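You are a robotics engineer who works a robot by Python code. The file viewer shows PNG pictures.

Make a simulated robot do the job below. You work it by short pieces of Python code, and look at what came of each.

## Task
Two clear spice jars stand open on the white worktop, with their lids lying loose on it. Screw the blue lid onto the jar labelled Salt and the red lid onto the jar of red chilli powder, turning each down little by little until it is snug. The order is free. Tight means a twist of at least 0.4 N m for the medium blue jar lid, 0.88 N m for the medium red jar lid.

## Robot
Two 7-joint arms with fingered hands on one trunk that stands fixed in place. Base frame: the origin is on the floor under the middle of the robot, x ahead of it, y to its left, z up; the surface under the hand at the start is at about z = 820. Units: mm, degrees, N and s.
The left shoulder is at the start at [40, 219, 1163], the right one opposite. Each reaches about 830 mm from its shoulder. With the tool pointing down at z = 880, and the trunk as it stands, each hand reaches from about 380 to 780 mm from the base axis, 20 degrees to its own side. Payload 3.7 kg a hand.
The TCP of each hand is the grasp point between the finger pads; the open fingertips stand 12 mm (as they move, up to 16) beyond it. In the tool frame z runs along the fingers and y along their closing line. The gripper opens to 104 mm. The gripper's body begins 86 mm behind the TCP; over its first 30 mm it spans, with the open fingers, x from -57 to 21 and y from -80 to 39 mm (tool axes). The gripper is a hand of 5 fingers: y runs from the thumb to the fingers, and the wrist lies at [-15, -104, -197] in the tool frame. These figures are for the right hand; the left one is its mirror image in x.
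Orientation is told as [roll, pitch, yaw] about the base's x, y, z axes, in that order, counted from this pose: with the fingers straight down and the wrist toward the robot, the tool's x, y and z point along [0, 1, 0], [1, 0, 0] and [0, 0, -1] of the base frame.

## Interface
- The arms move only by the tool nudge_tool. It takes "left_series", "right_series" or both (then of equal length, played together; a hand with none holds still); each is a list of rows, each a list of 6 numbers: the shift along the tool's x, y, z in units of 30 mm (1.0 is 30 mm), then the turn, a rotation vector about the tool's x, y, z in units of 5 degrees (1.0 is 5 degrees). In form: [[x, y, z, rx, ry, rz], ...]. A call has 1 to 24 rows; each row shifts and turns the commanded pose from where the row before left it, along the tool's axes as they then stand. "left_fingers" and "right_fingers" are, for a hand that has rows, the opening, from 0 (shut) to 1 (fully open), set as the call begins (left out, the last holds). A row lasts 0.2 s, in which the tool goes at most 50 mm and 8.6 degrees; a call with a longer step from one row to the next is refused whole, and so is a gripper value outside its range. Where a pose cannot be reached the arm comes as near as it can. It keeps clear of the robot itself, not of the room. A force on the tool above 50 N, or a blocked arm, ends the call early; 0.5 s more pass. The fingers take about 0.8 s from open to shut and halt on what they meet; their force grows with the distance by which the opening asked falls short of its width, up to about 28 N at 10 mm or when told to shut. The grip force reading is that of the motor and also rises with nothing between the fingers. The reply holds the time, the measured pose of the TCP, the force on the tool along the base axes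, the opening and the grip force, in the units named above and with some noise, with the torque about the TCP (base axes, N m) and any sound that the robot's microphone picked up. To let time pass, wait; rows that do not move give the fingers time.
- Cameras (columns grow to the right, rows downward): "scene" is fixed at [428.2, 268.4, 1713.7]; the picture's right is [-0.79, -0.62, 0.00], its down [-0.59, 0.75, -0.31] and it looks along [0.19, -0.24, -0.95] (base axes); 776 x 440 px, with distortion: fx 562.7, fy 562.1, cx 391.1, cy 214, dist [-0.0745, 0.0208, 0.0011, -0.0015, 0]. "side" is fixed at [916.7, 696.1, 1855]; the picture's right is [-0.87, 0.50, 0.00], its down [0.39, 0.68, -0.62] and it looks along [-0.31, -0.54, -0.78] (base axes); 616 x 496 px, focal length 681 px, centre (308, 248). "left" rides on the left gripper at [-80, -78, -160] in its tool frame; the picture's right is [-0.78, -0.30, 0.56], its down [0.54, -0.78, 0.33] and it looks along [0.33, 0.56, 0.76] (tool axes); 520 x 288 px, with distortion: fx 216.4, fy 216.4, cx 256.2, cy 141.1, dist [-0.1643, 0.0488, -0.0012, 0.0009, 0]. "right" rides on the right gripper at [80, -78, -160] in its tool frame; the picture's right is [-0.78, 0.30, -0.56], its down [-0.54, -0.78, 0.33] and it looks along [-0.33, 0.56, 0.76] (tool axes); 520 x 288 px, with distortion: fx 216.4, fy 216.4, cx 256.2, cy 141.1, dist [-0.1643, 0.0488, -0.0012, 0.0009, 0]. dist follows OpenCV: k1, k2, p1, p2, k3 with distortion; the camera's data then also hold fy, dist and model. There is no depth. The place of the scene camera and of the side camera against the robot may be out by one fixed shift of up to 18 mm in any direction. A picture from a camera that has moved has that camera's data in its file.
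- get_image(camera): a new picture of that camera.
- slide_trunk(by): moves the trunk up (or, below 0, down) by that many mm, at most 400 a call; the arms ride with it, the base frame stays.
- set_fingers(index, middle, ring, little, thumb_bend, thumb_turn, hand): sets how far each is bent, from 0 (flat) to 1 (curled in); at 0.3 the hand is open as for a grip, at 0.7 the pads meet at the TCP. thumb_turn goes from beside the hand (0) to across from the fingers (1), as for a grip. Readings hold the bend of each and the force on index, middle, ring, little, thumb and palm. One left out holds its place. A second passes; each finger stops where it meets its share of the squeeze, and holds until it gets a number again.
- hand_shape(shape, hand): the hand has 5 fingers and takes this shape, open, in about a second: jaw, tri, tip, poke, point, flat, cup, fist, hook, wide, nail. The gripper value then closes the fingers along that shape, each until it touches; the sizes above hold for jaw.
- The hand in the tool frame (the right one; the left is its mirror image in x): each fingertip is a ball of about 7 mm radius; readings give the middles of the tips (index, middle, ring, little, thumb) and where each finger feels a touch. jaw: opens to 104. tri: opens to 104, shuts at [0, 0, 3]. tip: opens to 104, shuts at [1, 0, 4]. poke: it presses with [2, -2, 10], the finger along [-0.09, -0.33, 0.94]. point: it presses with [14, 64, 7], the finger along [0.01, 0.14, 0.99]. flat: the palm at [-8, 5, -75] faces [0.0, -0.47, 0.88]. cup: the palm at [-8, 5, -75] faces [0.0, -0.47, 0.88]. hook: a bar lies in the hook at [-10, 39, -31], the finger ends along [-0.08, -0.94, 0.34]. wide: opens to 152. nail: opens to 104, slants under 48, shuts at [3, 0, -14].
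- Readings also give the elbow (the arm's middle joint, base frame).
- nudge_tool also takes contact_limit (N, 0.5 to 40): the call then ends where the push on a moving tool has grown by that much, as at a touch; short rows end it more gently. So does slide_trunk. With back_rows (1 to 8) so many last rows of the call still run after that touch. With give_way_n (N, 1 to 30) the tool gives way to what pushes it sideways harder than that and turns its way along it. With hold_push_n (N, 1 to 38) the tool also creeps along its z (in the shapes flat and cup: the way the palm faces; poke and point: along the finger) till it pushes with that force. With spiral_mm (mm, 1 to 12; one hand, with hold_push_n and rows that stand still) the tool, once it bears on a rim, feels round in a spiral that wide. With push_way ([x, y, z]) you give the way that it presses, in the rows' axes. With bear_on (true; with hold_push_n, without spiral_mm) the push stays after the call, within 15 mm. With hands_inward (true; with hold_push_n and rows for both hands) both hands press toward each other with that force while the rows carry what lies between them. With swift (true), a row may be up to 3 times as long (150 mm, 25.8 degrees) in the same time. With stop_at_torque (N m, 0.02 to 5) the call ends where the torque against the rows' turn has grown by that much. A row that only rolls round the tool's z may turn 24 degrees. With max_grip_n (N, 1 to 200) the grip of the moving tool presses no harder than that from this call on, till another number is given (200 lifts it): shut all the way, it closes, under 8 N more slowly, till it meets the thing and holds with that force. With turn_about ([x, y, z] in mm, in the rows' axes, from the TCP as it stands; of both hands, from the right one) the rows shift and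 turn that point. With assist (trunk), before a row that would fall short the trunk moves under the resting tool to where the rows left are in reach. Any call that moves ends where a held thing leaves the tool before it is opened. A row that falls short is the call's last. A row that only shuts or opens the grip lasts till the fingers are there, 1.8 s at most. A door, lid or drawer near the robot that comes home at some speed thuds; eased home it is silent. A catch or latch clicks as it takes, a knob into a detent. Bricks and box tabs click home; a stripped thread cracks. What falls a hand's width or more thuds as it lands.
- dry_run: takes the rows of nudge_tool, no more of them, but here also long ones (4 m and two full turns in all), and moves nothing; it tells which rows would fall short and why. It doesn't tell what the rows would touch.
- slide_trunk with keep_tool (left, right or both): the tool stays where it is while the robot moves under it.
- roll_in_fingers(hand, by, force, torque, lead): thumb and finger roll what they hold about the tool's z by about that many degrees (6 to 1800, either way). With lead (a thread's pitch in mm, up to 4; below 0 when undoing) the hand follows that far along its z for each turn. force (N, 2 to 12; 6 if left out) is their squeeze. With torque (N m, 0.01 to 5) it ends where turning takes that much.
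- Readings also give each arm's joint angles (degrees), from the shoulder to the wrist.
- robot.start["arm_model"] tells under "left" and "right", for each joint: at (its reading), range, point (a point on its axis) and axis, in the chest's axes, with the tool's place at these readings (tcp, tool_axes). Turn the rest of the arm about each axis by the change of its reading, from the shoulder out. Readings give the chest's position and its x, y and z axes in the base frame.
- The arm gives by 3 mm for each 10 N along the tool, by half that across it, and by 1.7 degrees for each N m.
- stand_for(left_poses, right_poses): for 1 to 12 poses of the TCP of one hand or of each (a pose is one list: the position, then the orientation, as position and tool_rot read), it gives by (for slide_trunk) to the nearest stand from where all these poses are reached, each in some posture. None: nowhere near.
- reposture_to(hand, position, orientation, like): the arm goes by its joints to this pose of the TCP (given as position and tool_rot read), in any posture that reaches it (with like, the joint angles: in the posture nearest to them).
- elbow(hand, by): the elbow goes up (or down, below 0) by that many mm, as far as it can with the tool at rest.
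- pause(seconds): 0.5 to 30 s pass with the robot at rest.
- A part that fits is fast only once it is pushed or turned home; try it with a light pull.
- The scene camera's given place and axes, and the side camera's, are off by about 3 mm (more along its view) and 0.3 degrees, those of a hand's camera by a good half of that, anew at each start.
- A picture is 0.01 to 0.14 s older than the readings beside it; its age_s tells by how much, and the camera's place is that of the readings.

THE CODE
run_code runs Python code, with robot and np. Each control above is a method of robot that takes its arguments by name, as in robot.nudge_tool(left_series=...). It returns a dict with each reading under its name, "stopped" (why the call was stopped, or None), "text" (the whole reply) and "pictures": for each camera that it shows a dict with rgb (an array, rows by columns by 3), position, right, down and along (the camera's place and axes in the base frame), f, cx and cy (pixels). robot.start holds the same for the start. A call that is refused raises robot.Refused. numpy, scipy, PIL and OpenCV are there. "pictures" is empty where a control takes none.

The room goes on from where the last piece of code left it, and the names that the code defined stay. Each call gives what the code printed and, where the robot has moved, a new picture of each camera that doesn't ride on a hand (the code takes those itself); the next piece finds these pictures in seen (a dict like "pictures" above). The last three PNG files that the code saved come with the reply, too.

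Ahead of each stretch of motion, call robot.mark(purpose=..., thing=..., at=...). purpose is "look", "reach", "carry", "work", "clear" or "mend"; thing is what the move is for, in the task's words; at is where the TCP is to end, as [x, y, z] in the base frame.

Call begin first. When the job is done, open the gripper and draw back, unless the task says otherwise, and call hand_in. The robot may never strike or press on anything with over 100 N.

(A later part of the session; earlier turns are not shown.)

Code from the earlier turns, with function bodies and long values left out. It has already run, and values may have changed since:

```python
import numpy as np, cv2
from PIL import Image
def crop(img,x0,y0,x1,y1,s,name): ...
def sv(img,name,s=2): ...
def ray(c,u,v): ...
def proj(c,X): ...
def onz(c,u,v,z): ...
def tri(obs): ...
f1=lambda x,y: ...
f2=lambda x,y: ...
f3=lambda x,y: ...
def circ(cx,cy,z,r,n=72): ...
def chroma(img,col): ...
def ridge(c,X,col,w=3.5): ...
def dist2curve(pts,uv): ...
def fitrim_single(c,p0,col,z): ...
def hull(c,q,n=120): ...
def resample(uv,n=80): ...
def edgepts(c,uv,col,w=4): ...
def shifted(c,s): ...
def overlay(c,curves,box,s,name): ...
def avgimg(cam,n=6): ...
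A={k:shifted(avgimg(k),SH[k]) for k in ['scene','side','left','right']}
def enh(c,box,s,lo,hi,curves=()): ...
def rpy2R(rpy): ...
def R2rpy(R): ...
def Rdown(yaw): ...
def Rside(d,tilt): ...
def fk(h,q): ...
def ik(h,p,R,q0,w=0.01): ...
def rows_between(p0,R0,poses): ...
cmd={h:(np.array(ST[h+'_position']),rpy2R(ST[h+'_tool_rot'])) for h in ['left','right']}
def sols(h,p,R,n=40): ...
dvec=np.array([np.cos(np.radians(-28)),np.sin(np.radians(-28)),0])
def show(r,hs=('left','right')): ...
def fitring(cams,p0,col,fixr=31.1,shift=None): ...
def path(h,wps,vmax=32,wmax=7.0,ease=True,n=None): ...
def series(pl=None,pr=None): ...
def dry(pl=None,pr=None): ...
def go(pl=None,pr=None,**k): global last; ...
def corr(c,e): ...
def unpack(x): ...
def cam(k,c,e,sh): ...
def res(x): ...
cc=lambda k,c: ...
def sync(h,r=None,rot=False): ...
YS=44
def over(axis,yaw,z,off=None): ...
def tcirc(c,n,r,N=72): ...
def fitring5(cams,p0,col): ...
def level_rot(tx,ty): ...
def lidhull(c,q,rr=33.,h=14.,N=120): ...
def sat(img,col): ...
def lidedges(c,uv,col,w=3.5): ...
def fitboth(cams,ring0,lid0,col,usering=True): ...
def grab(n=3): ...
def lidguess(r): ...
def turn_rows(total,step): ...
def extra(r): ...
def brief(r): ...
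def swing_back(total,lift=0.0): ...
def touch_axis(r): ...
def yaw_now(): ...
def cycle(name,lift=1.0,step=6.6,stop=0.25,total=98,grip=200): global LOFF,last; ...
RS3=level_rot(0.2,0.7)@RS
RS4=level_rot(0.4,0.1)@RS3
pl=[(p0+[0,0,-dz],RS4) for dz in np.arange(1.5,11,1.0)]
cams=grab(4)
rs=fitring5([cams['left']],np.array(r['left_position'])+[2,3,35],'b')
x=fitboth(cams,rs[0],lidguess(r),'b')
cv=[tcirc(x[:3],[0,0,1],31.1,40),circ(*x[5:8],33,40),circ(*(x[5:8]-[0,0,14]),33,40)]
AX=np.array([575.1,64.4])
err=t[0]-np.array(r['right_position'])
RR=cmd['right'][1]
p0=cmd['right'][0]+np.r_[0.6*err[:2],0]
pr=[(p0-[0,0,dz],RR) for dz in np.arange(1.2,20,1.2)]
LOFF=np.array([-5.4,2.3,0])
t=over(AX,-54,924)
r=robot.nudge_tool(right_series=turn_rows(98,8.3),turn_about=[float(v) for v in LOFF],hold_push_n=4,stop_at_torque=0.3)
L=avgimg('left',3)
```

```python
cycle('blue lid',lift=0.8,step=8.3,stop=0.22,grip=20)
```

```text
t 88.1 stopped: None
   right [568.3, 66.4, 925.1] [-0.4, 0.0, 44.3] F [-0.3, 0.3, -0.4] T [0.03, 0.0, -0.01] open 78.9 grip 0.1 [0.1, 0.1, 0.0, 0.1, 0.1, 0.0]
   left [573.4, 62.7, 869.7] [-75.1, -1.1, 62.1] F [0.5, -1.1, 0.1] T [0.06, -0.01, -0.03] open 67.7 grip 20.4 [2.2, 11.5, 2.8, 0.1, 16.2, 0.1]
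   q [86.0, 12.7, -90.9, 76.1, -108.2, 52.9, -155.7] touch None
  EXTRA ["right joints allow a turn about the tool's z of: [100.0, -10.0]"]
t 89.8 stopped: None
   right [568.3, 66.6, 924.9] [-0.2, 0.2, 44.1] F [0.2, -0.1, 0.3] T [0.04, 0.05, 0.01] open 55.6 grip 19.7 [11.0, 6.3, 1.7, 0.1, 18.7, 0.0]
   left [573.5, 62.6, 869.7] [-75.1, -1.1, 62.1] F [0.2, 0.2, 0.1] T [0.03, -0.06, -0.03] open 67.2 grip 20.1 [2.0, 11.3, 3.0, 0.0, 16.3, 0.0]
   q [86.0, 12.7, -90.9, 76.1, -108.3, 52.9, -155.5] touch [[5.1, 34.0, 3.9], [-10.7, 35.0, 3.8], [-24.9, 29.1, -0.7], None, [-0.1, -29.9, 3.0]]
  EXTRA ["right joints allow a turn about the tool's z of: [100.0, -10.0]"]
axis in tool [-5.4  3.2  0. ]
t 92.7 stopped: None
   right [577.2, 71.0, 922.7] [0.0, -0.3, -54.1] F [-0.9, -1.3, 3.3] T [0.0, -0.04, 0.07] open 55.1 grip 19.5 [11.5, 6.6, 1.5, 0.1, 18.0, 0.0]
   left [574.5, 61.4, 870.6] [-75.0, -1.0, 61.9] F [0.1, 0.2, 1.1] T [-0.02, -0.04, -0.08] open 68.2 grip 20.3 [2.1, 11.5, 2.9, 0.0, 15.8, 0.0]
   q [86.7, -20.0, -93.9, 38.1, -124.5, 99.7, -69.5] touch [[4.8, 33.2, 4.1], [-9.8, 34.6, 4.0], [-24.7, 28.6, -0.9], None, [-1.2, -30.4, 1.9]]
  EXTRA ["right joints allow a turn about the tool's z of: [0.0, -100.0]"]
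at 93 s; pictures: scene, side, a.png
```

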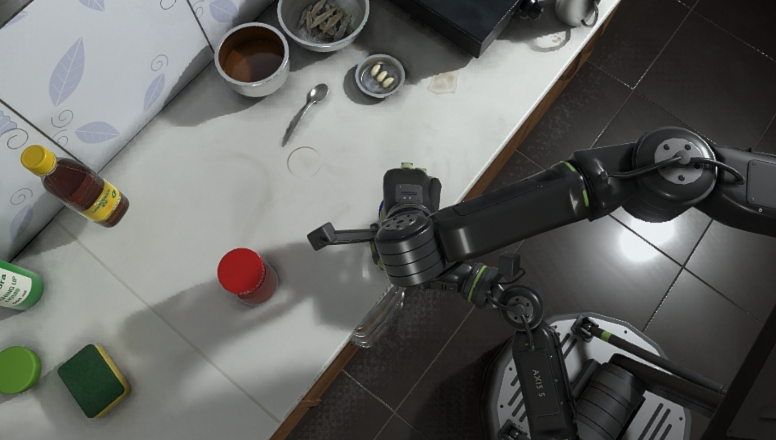

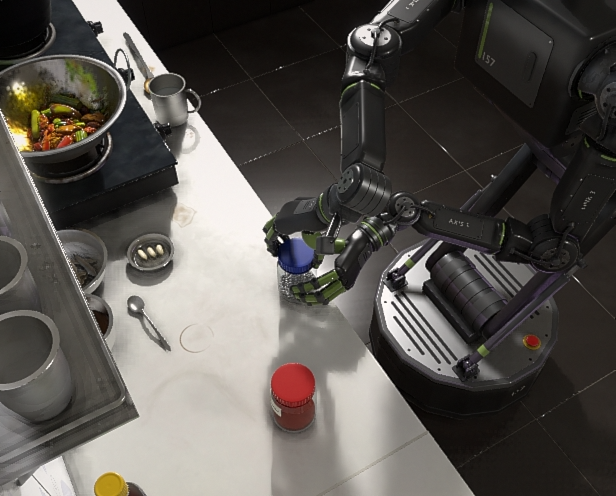

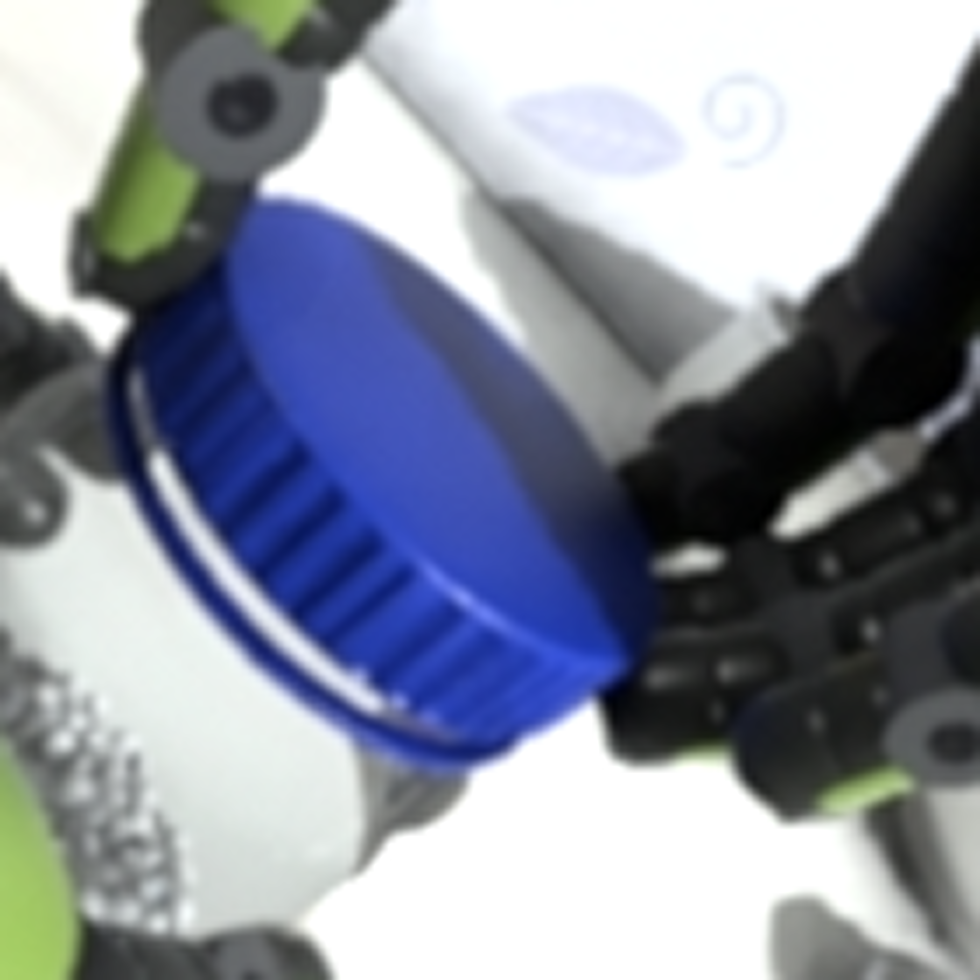

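```python
t=over(AX,YS,922); robot.mark(purpose='work',thing='blue lid',at=[float(v) for v in t[0]])
r=swing_back(98,0.6); last=r; brief(r)
r=robot.nudge_tool(right_series=[[0,0,0,0,0,0]]*4,right_fingers=0.0,max_grip_n=20); last=r; brief(r)
LT=touch_axis(r); print(LT.round(1))
if r['right_finger forces'][4]>10 and np.linalg.norm(LT-LOFF)<3.5:
    LOFF=LT
    t=over(AX,-25,921); robot.mark(purpose='work',thing='blue lid',at=[float(v) for v in t[0]])
    rows=[[0,0,0,0,0,a/5] for a in [7,7,7,7,6,5]+[3.2]*18]
    r=robot.nudge_tool(right_series=rows,turn_about=[float(v) for v in LOFF],hold_push_n=3,stop_at_torque=0.3); last=r; brief(r)
    L=avgimg('left',3); Image.fromarray(enh(L,(240,80,380,220),7,0,230)).save('a.png')
```

```text
t 95.3 stopped: None
   right [569.5, 66.6, 922.4] [-0.5, -0.2, 44.2] F [0.0, 0.9, -0.2] T [0.0, 0.0, 0.03] open 80.1 grip 0.0 [0.1, 0.0, 0.0, 0.0, 0.0, 0.0]
   left [574.4, 61.0, 870.7] [-75.1, -1.1, 62.1] F [-0.2, 1.4, 1.2] T [0.05, 0.02, 0.0] open 70.3 grip 20.2 [1.9, 11.4, 3.3, 0.1, 15.8, 0.0]
   q [86.9, 12.7, -92.9, 76.1, -107.5, 51.3, -154.9] touch None
  EXTRA ["right joints allow a turn about the tool's z of: [100.0, -10.0]"]
t 97.5 stopped: None
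   right [569.3, 66.8, 922.0] [-0.2, -0.1, 44.1] F [0.1, 1.2, -0.3] T [-0.01, 0.01, 0.09] open 55.1 grip 20.8 [10.8, 5.7, 2.9, 0.1, 19.2, 0.1]
   left [574.0, 60.6, 870.2] [-75.0, -1.0, 62.0] F [-1.7, -0.6, 1.4] T [0.09, -0.03, -0.08] open 71.1 grip 20.1 [2.6, 11.2, 2.2, 0.1, 16.6, 0.0]
   q [86.8, 12.6, -92.8, 76.0, -107.5, 51.4, -154.8] touch [[5.0, 33.0, 4.3], [-11.0, 33.7, 4.9], [-25.3, 28.8, -1.5], None, [0.0, -29.6, 2.7]]
  EXTRA ["right joints allow a turn about the tool's z of: [100.0, -10.0]"]
[-6.1  2.6  0. ]
t 101.5 stopped: stopped in row 15 (right hand): the torque grew by the amount asked; the commanded pose is now the measured one
   right [574.7, 70.9, 922.9] [0.2, -0.2, -19.2] F [-1.2, -0.9, 1.0] T [0.01, -0.03, 0.37] open 54.0 grip 20.2 [10.9, 5.3, 3.2, 0.1, 18.7, 0.0]
   left [574.0, 61.1, 870.3] [-75.1, -1.0, 60.9] F [-0.1, 0.4, 0.7] T [-0.02, -0.01, -0.29] open 70.9 grip 19.9 [3.1, 11.7, 2.4, 0.1, 16.8, 0.0]
   q [88.7, -3.9, -96.5, 67.0, -126.1, 84.9, -85.9] touch [[5.1, 32.0, 3.7], [-11.1, 33.0, 3.9], [-25.1, 28.5, -0.2], None, [-2.3, -31.3, 2.7]]
  EXTRA ["right joints allow a turn about the tool's z of: [40.0, -70.0]", 'stopped in row 15 (right hand): the torque grew by the amount asked; the commanded pose is now the measured one']
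at 101 s; pictures: scene, side, a.png
```

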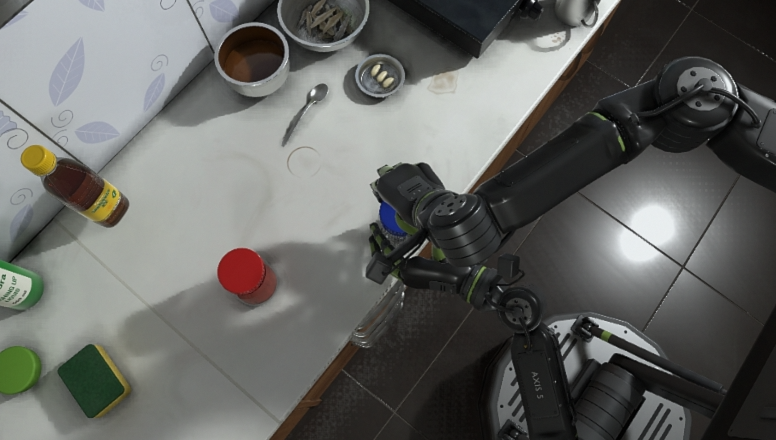

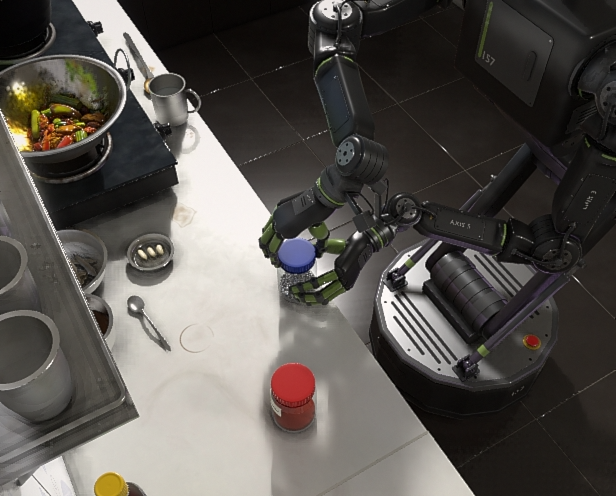

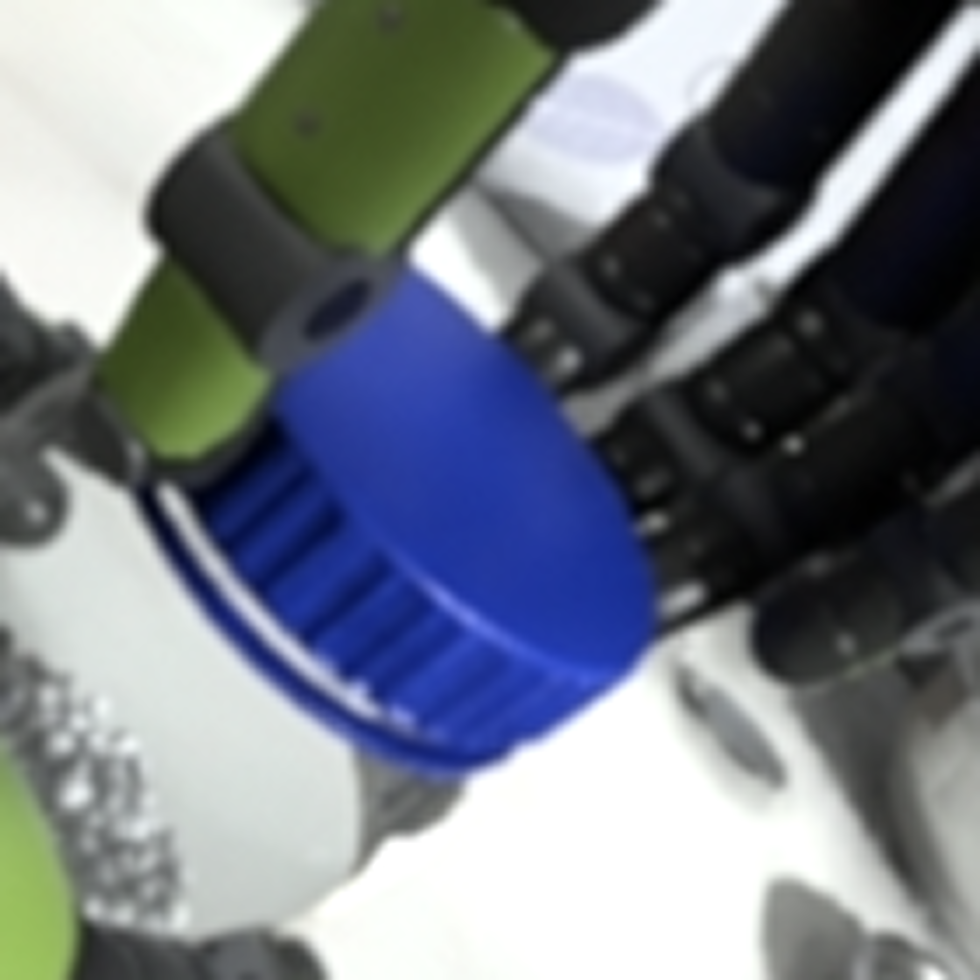

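```python
t=over(AX,-24,922.5); robot.mark(purpose='work',thing='blue lid',at=[float(v) for v in t[0]])
r=robot.nudge_tool(right_series=turn_rows(5,1.26)+[[0,0,0,0,0,0]]*2,turn_about=[float(v) for v in LOFF],stop_at_torque=0.32); last=r; brief(r)
L=avgimg('left',3); Image.fromarray(enh(L,(240,80,380,220),7,0,230)).save('a.png')
g=robot.get_image(camera='left'); print({k:g.get(k) for k in ('right_wrist_torque','left_wrist_torque')})
```

```text
t 102.8 stopped: None
   right [577.8, 71.4, 922.9] [0.0, 0.1, -23.7] F [-0.4, -1.1, 1.0] T [0.01, 0.04, 0.44] open 53.7 grip 19.7 [11.3, 5.3, 3.8, 0.1, 19.3, 0.0]
   left [574.3, 60.4, 870.1] [-75.2, -1.1, 60.7] F [1.0, -0.1, 0.9] T [-0.03, -0.03, -0.48] open 69.3 grip 19.7 [3.1, 11.9, 2.6, 0.0, 17.0, 0.1]
   q [87.0, -5.6, -94.0, 64.0, -128.1, 88.2, -84.4] touch [[5.5, 32.3, 3.8], [-11.0, 33.1, 3.6], [-24.9, 27.7, 0.5], None, [-2.2, -30.4, 2.6]]
  EXTRA ["right joints allow a turn about the tool's z of: [30.0, -70.0]"]
{'right_wrist_torque': None, 'left_wrist_torque': None}
at 103 s; pictures: scene, side, a.png
```

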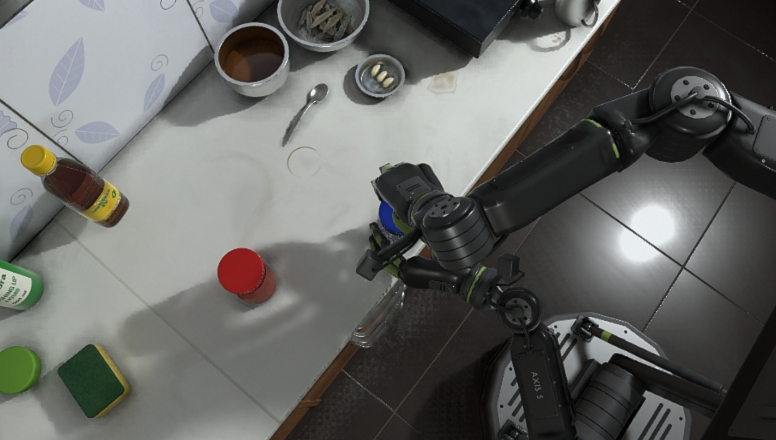

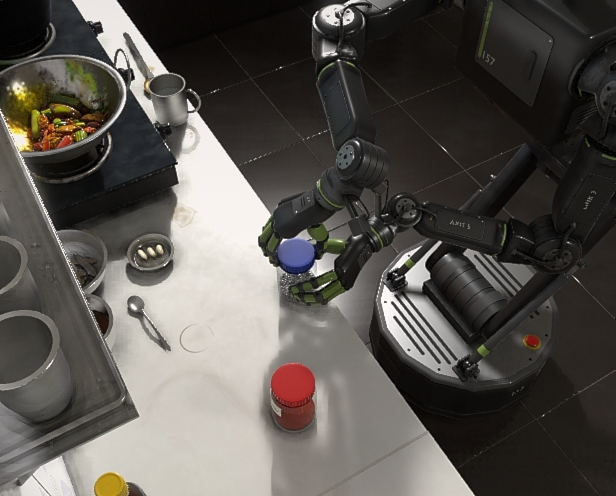

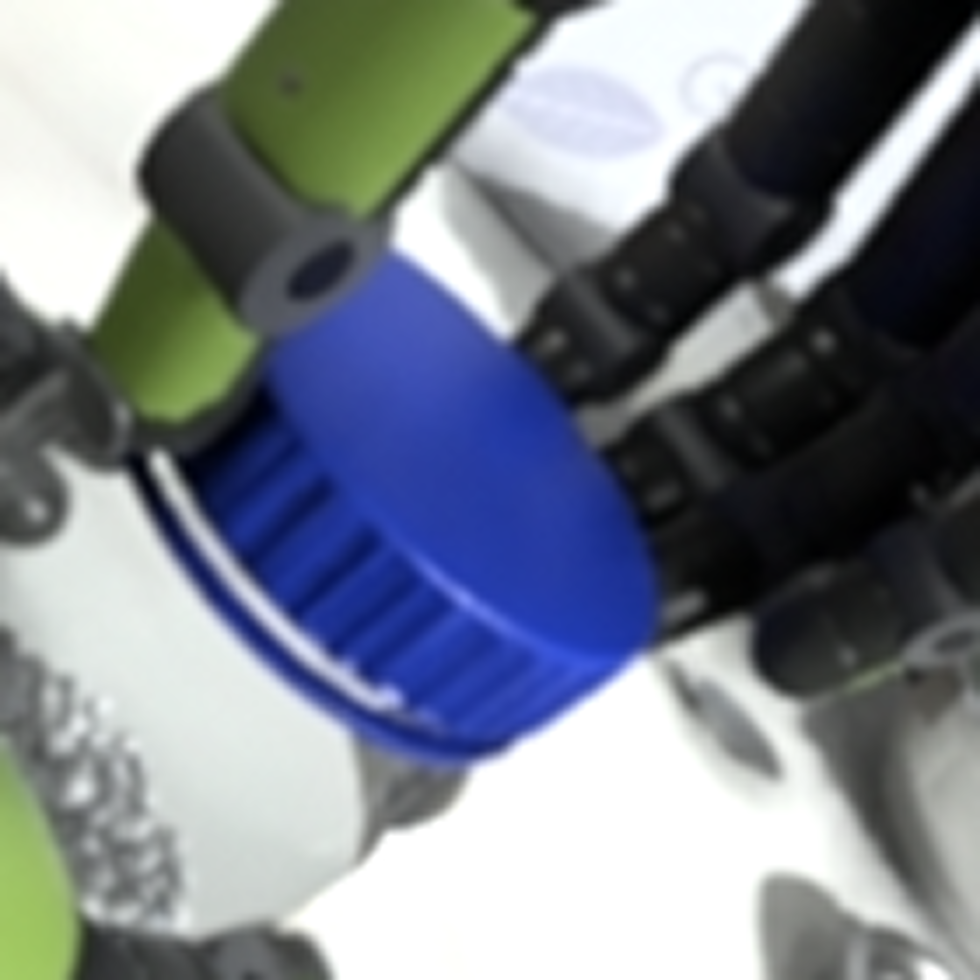

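```python
r=robot.nudge_tool(right_series=turn_rows(3.2,1.1)+[[0,0,0,0,0,0]]*2,turn_about=[float(v) for v in LOFF],stop_at_torque=0.22); last=r; brief(r)
L=avgimg('left',3); Image.fromarray(enh(L,(240,80,380,220),7,0,230)).save('a.png')
```

```text
t 103.9 stopped: None
   right [577.9, 71.9, 922.9] [0.3, 0.0, -26.7] F [0.0, -1.1, 2.3] T [0.0, 0.01, 0.54] open 53.7 grip 19.6 [11.3, 5.6, 3.7, 0.0, 18.9, 0.0]
   left [574.0, 60.8, 870.2] [-75.2, -0.9, 60.5] F [0.9, 0.4, 0.5] T [0.01, -0.08, -0.54] open 69.3 grip 20.3 [3.3, 12.0, 2.9, 0.0, 17.2, 0.0]
   q [86.9, -6.8, -93.9, 62.1, -127.9, 89.7, -82.4] touch [[4.5, 32.1, 4.7], [-11.1, 33.1, 4.4], [-24.9, 28.3, -0.3], None, [-0.7, -30.9, 2.9]]
  EXTRA ["right joints allow a turn about the tool's z of: [30.0, -80.0]"]
at 104 s; pictures: scene, side, a.png
```

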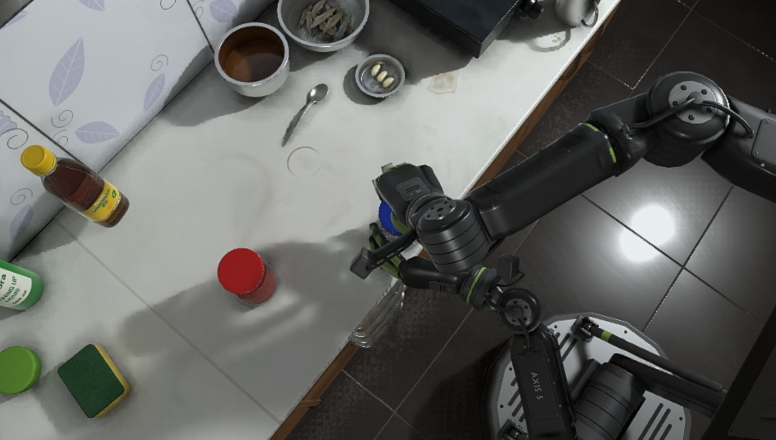

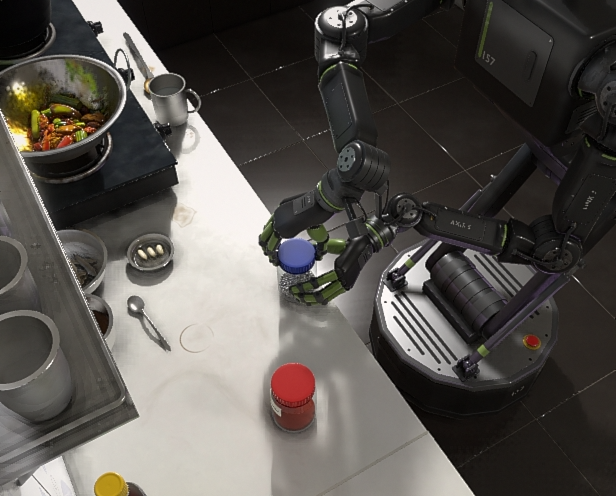

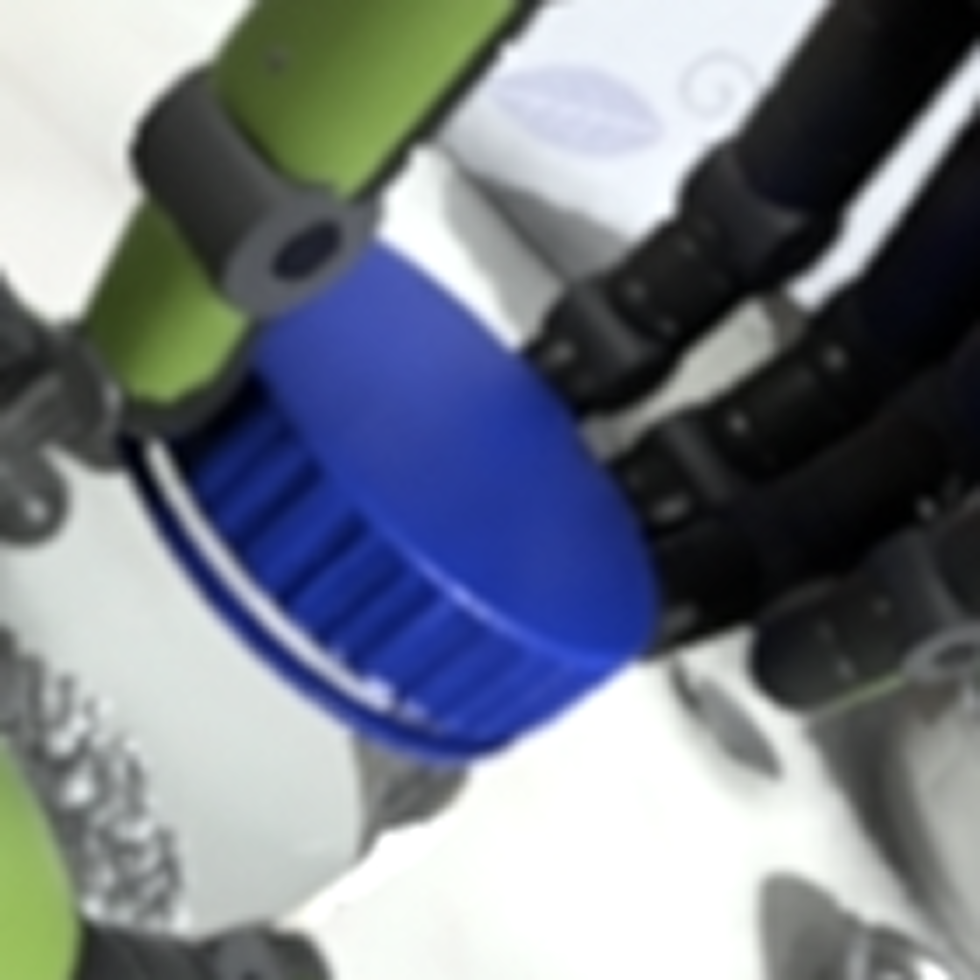

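```python
sync('right'); cmd['right']=(cmd['right'][0],Rdown(-27.4))
p0=cmd['right'][0]
pr=[cmd['right']]+path('right',[(p0+[0,0,26],Rdown(-27)),([572,20,995],Rdown(-18)),([545,-90,1040],Rdown(-5))],vmax=28)
dry(pr=pr)
robot.mark(purpose='clear',thing='blue lid',at=[545.,-90.,1040.])
r=go(pr=pr,right_fingers=0.9); show(r,['left'])
cams=grab()
Image.fromarray(enh(cams['left'],(240,80,380,220),7,0,230)).save('a.png')
if r['stopped'] is None and abs(r['left_position'][2]-870.3)<3:
    sync('left',rot=True); p0=cmd['left'][0]; R0=cmd['left'][1]
    H=np.array([725.3,119.0])
    pl=path('left',[(p0+[5,2,9],R0),([650,92,882],R0),([720,117,879],R0),([*H,873.5],R0)],vmax=18)+[(np.r_[H,z],R0) for z in (871.6,870.2)]
    dry(pl)
    robot.mark(purpose='carry',thing='jar labelled Salt',at=[725.3,119.,870.])
    r=go(pl)
```

```text
every row is in reach
right fingertips at the last pose, as now bent (base frame): [[577.0, -89.0, 1035.0], [578.0, -106.0, 1035.0], [571.0, -121.0, 1039.0], [570.0, -137.0, 1051.0], [506.0, -89.0, 1036.0]]
t 107.6 stopped: None
right pos [542.4, -92.0, 1037.5] rot [0.3, -0.1, -5.8] F [-0.6, -0.3, -0.4] T [-0.01, -0.01, -0.03] open 96.7 grip 0.2 ff [0.1, 0.0, 0.1, 0.1, 0.1, 0.1]
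    q [96.8, 30.7, -84.9, 101.0, -118.7, 87.7, -104.7] elbow [324.2, -365.3, 1198.3] tips [[6.2, 53.0, 5.0], [-11.2, 53.5, 3.3], [-26.9, 54.9, -0.1], [-43.9, 52.3, -17.2], [0.0, -55.2, 3.2]]
  EXTRA ["right joints allow a turn about the tool's z of: [120.0, -50.0]"]
t 107.6 stopped: None
left pos [574.2, 60.7, 870.2] rot [-75.1, -1.1, 61.5] F [0.1, -0.7, 0.8] T [0.02, -0.07, 0.02] open 71.3 grip 19.4 ff [2.8, 11.1, 2.4, 0.0, 16.4, 0.1]
    q [11.8, 5.0, -36.1, 97.5, -53.0, -53.1, 143.1] elbow [116.2, 233.8, 856.3] tips [[-5.6, 44.4, 6.0], [10.8, 40.8, 3.8], [27.1, 41.4, 1.7], [42.8, 41.8, -12.3], [-0.1, -36.9, 3.6]]
every row is in reach
left fingertips at the last pose, as now bent (base frame): [[753.0, 155.0, 875.0], [746.0, 156.0, 859.0], [741.0, 160.0, 845.0], [726.0, 168.0, 832.0], [711.0, 86.0, 868.0]]
t 110.6 stopped: None
left pos [725.8, 119.5, 871.2] rot [-75.1, -1.1, 61.4] F [-0.3, 0.1, -0.6] T [0.0, -0.01, -0.02] open 71.2 grip 20.2 ff [2.8, 11.3, 2.7, 0.0, 16.6, 0.1]
    q [33.8, 4.2, -28.7, 64.5, -47.2, -36.1, 148.4] elbow [231.1, 234.3, 907.6] tips [[-5.6, 44.4, 6.0], [10.8, 40.8, 3.8], [27.7, 42.2, 1.1], [42.8, 41.8, -12.3], [-0.1, -36.9, 3.6]]
  EXTRA ["left joints allow a turn about the tool's z of: [30.0, -160.0]"]
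at 111 s; pictures: scene, side, a.png
```

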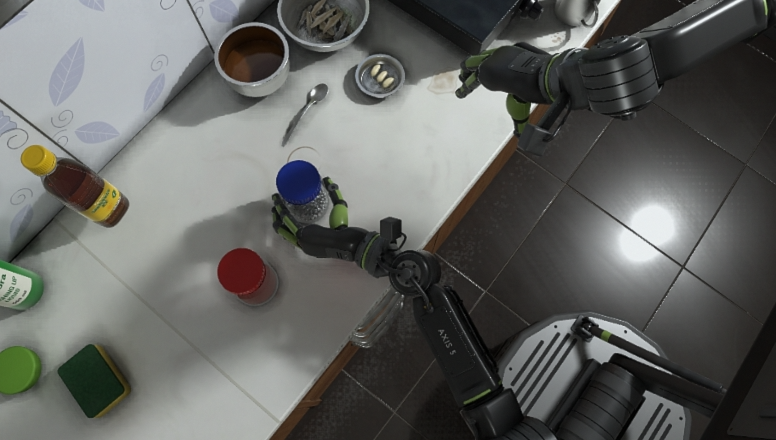

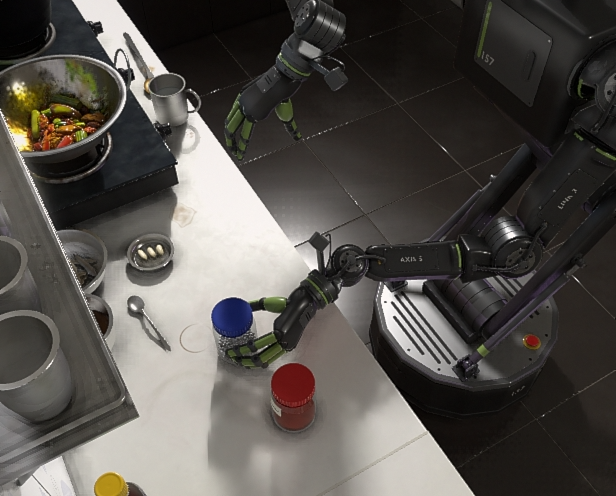

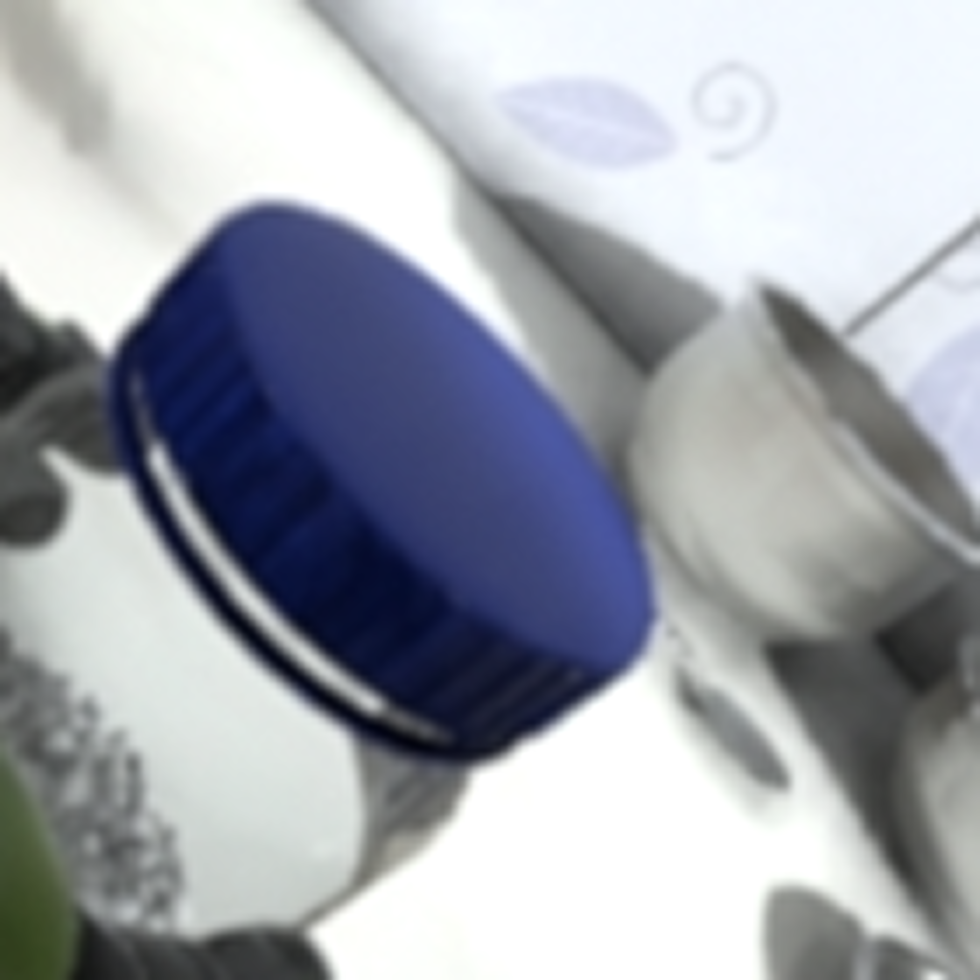

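```python
sync('left'); p0=cmd['left'][0]-[0,0,1.4]; R0=cmd['left'][1]
robot.mark(purpose='carry',thing='jar labelled Salt',at=[float(v) for v in p0])
r=go([(p0,R0)])
pl=[cmd['left']]*2+path('left',[(p0-50*dvec+[0,0,4],R0),([625,165,892],R0),([560,190,950],R0),([525,215,990],R0)],vmax=26)
dry(pl)
robot.mark(purpose='clear',thing='jar labelled Salt',at=[525.,215.,990.])
r=go(pl,left_fingers=1.0)
cams=grab()
sv(cams['left']['rgb'],'l.png',3)
a=np.hstack([enh(A['scene'],(200,130,360,320),4,0,230),enh(cams['scene'],(200,130,360,320),4,0,230)]); Image.fromarray(a).save('a.png')
a=np.hstack([enh(A['side'],(190,280,340,445),5,0,240),enh(cams['side'],(190,280,340,445),5,0,240)]); Image.fromarray(a).save('b.png')
```

```text
t 111.0 stopped: None
left pos [726.8, 120.5, 871.6] rot [-75.1, -1.1, 61.5] F [-1.3, 0.0, 1.5] T [0.03, -0.05, 0.01] open 70.7 grip 19.7 ff [3.0, 11.2, 2.5, 0.0, 16.5, 0.1]
    q [34.0, 4.1, -28.6, 64.0, -47.7, -35.8, 148.8] elbow [230.7, 232.4, 910.8] tips [[-5.6, 44.4, 6.0], [10.8, 40.8, 3.8], [27.7, 42.2, 1.1], [42.8, 41.8, -12.3], [-0.1, -36.9, 3.6]]
  EXTRA ["left joints allow a turn about the tool's z of: [30.0, -160.0]"]
every row is in reach
left fingertips at the last pose, as now bent (base frame): [[552.0, 251.0, 994.0], [545.0, 251.0, 978.0], [540.0, 256.0, 962.0], [525.0, 264.0, 951.0], [511.0, 181.0, 987.0]]
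t 115.3 stopped: None
left pos [523.7, 217.4, 988.7] rot [-75.0, -1.1, 61.5] F [0.8, -0.3, -0.7] T [-0.02, 0.03, 0.01] open 99.3 grip 0.0 ff [0.1, 0.0, 0.0, 0.1, 0.0, 0.1]
    q [7.8, 31.9, -21.1, 129.8, -19.9, -63.5, 129.0] elbow [91.5, 380.2, 895.4] tips [[-6.0, 58.5, 2.9], [11.2, 59.1, 4.2], [27.9, 58.5, 0.1], [43.6, 57.1, -17.9], [-0.3, -60.1, 2.3]]
  EXTRA ["left joints allow a turn about the tool's z of: [160.0, -100.0]"]
at 115 s; pictures: scene, side, l.png, a.png, b.png
```

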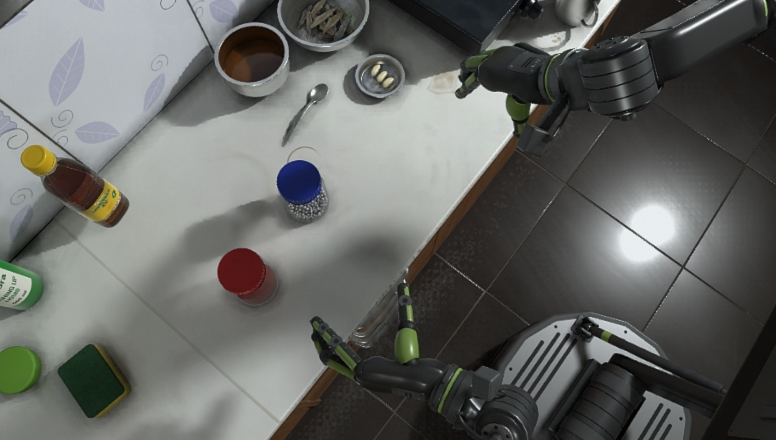

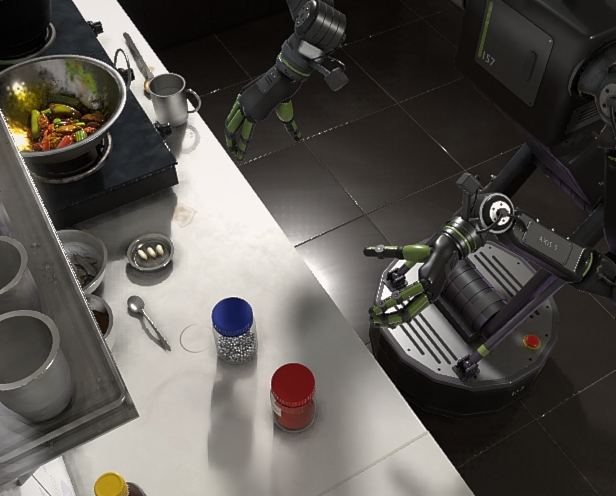

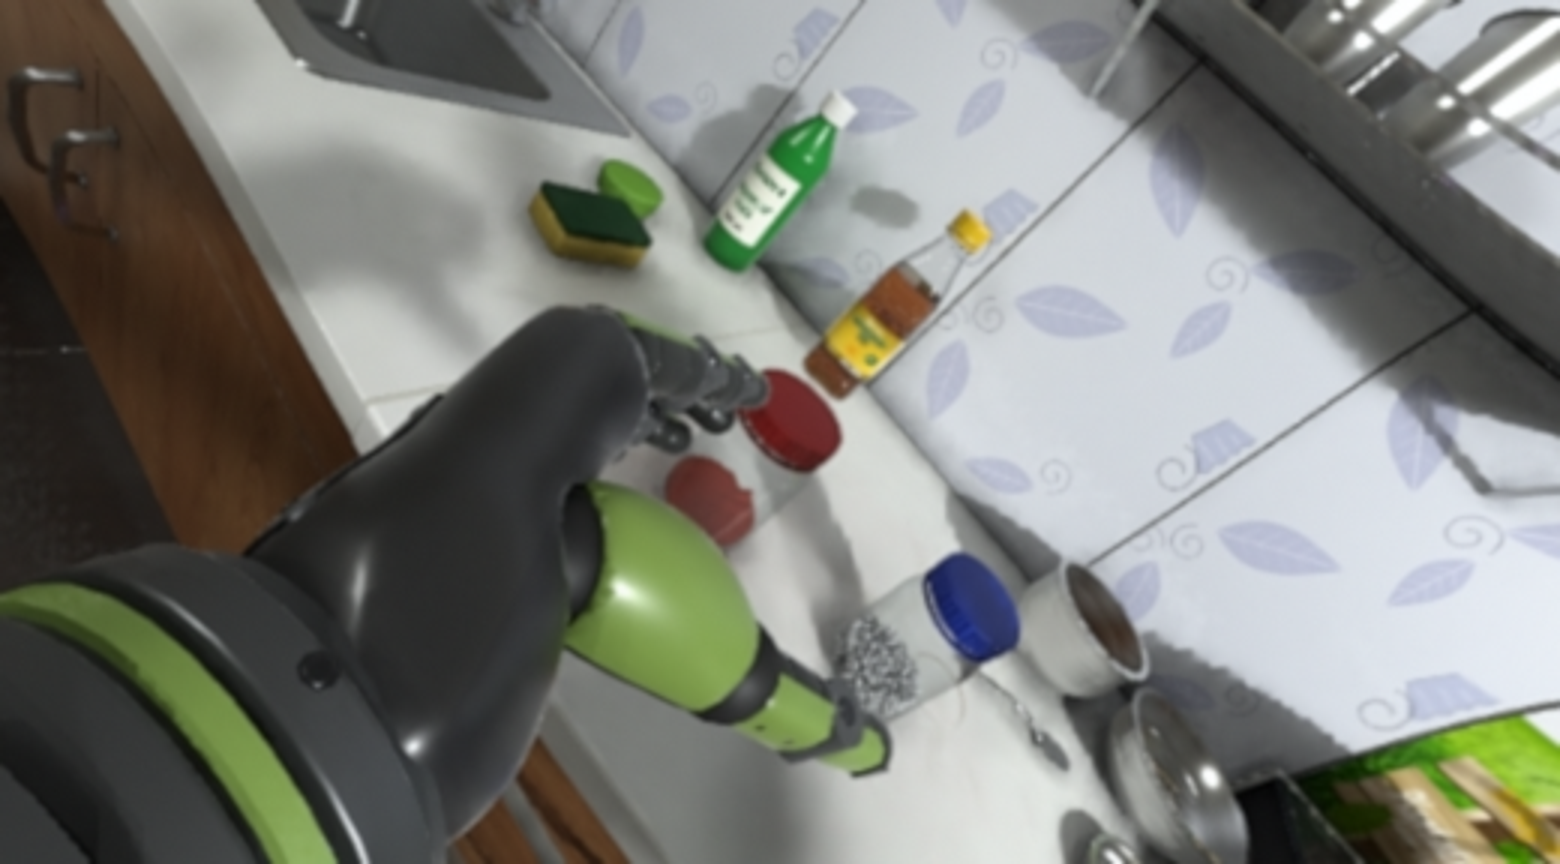

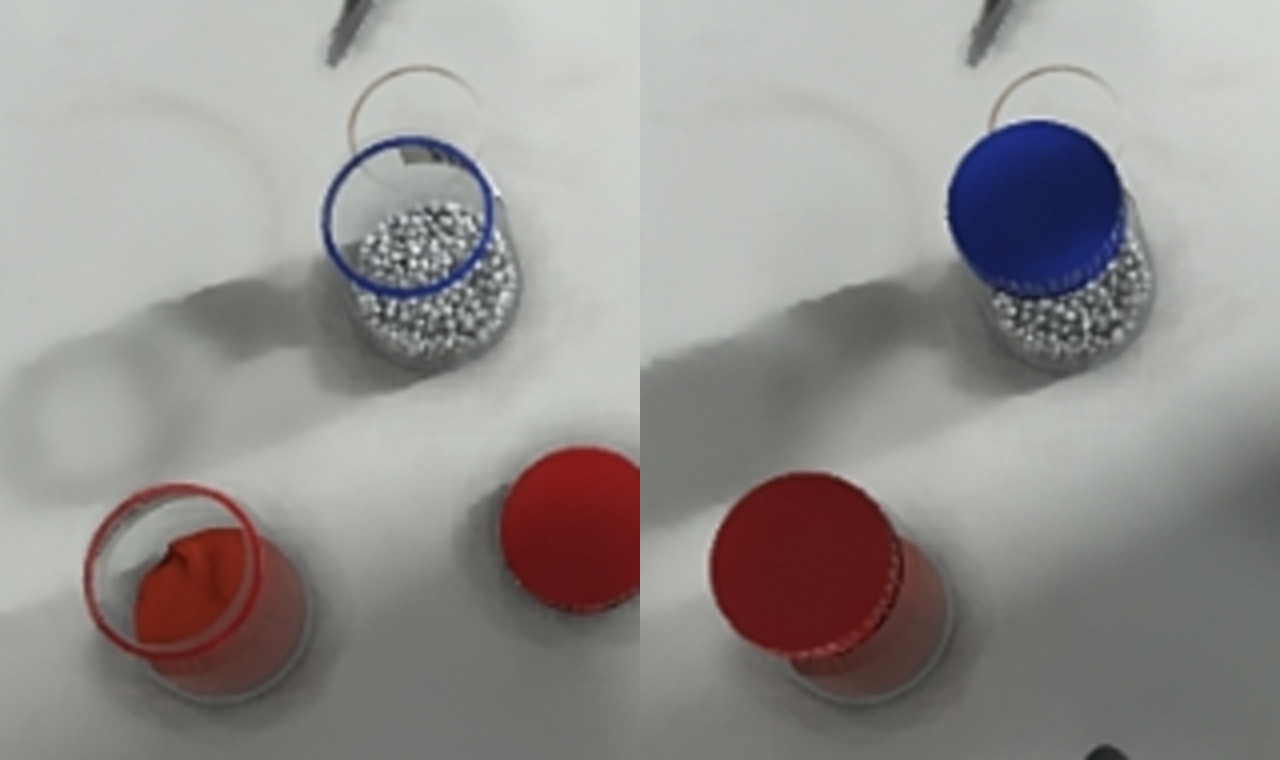

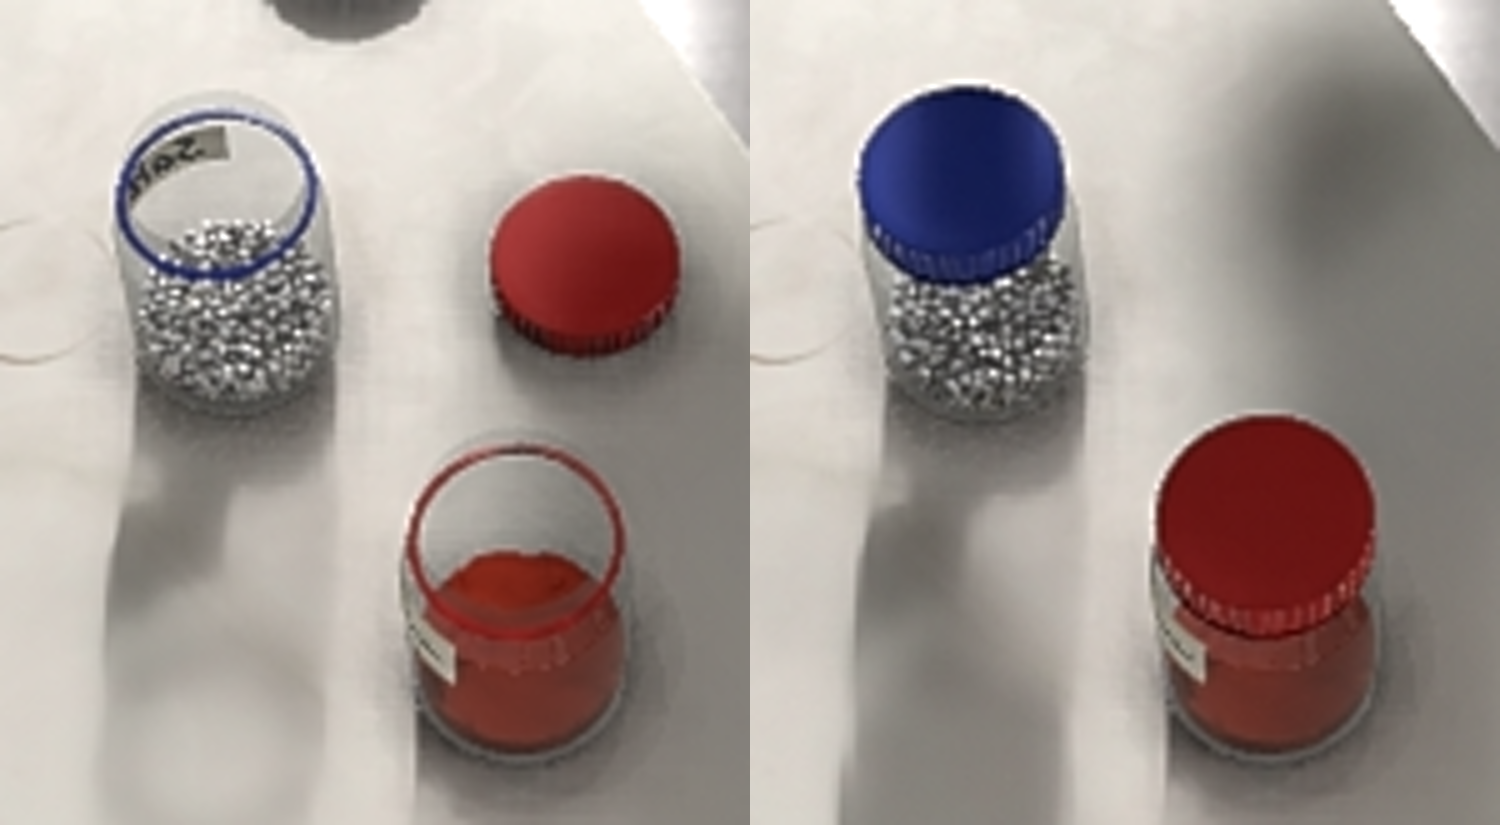

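Request:
hand_in()

```text
Handed in.
```

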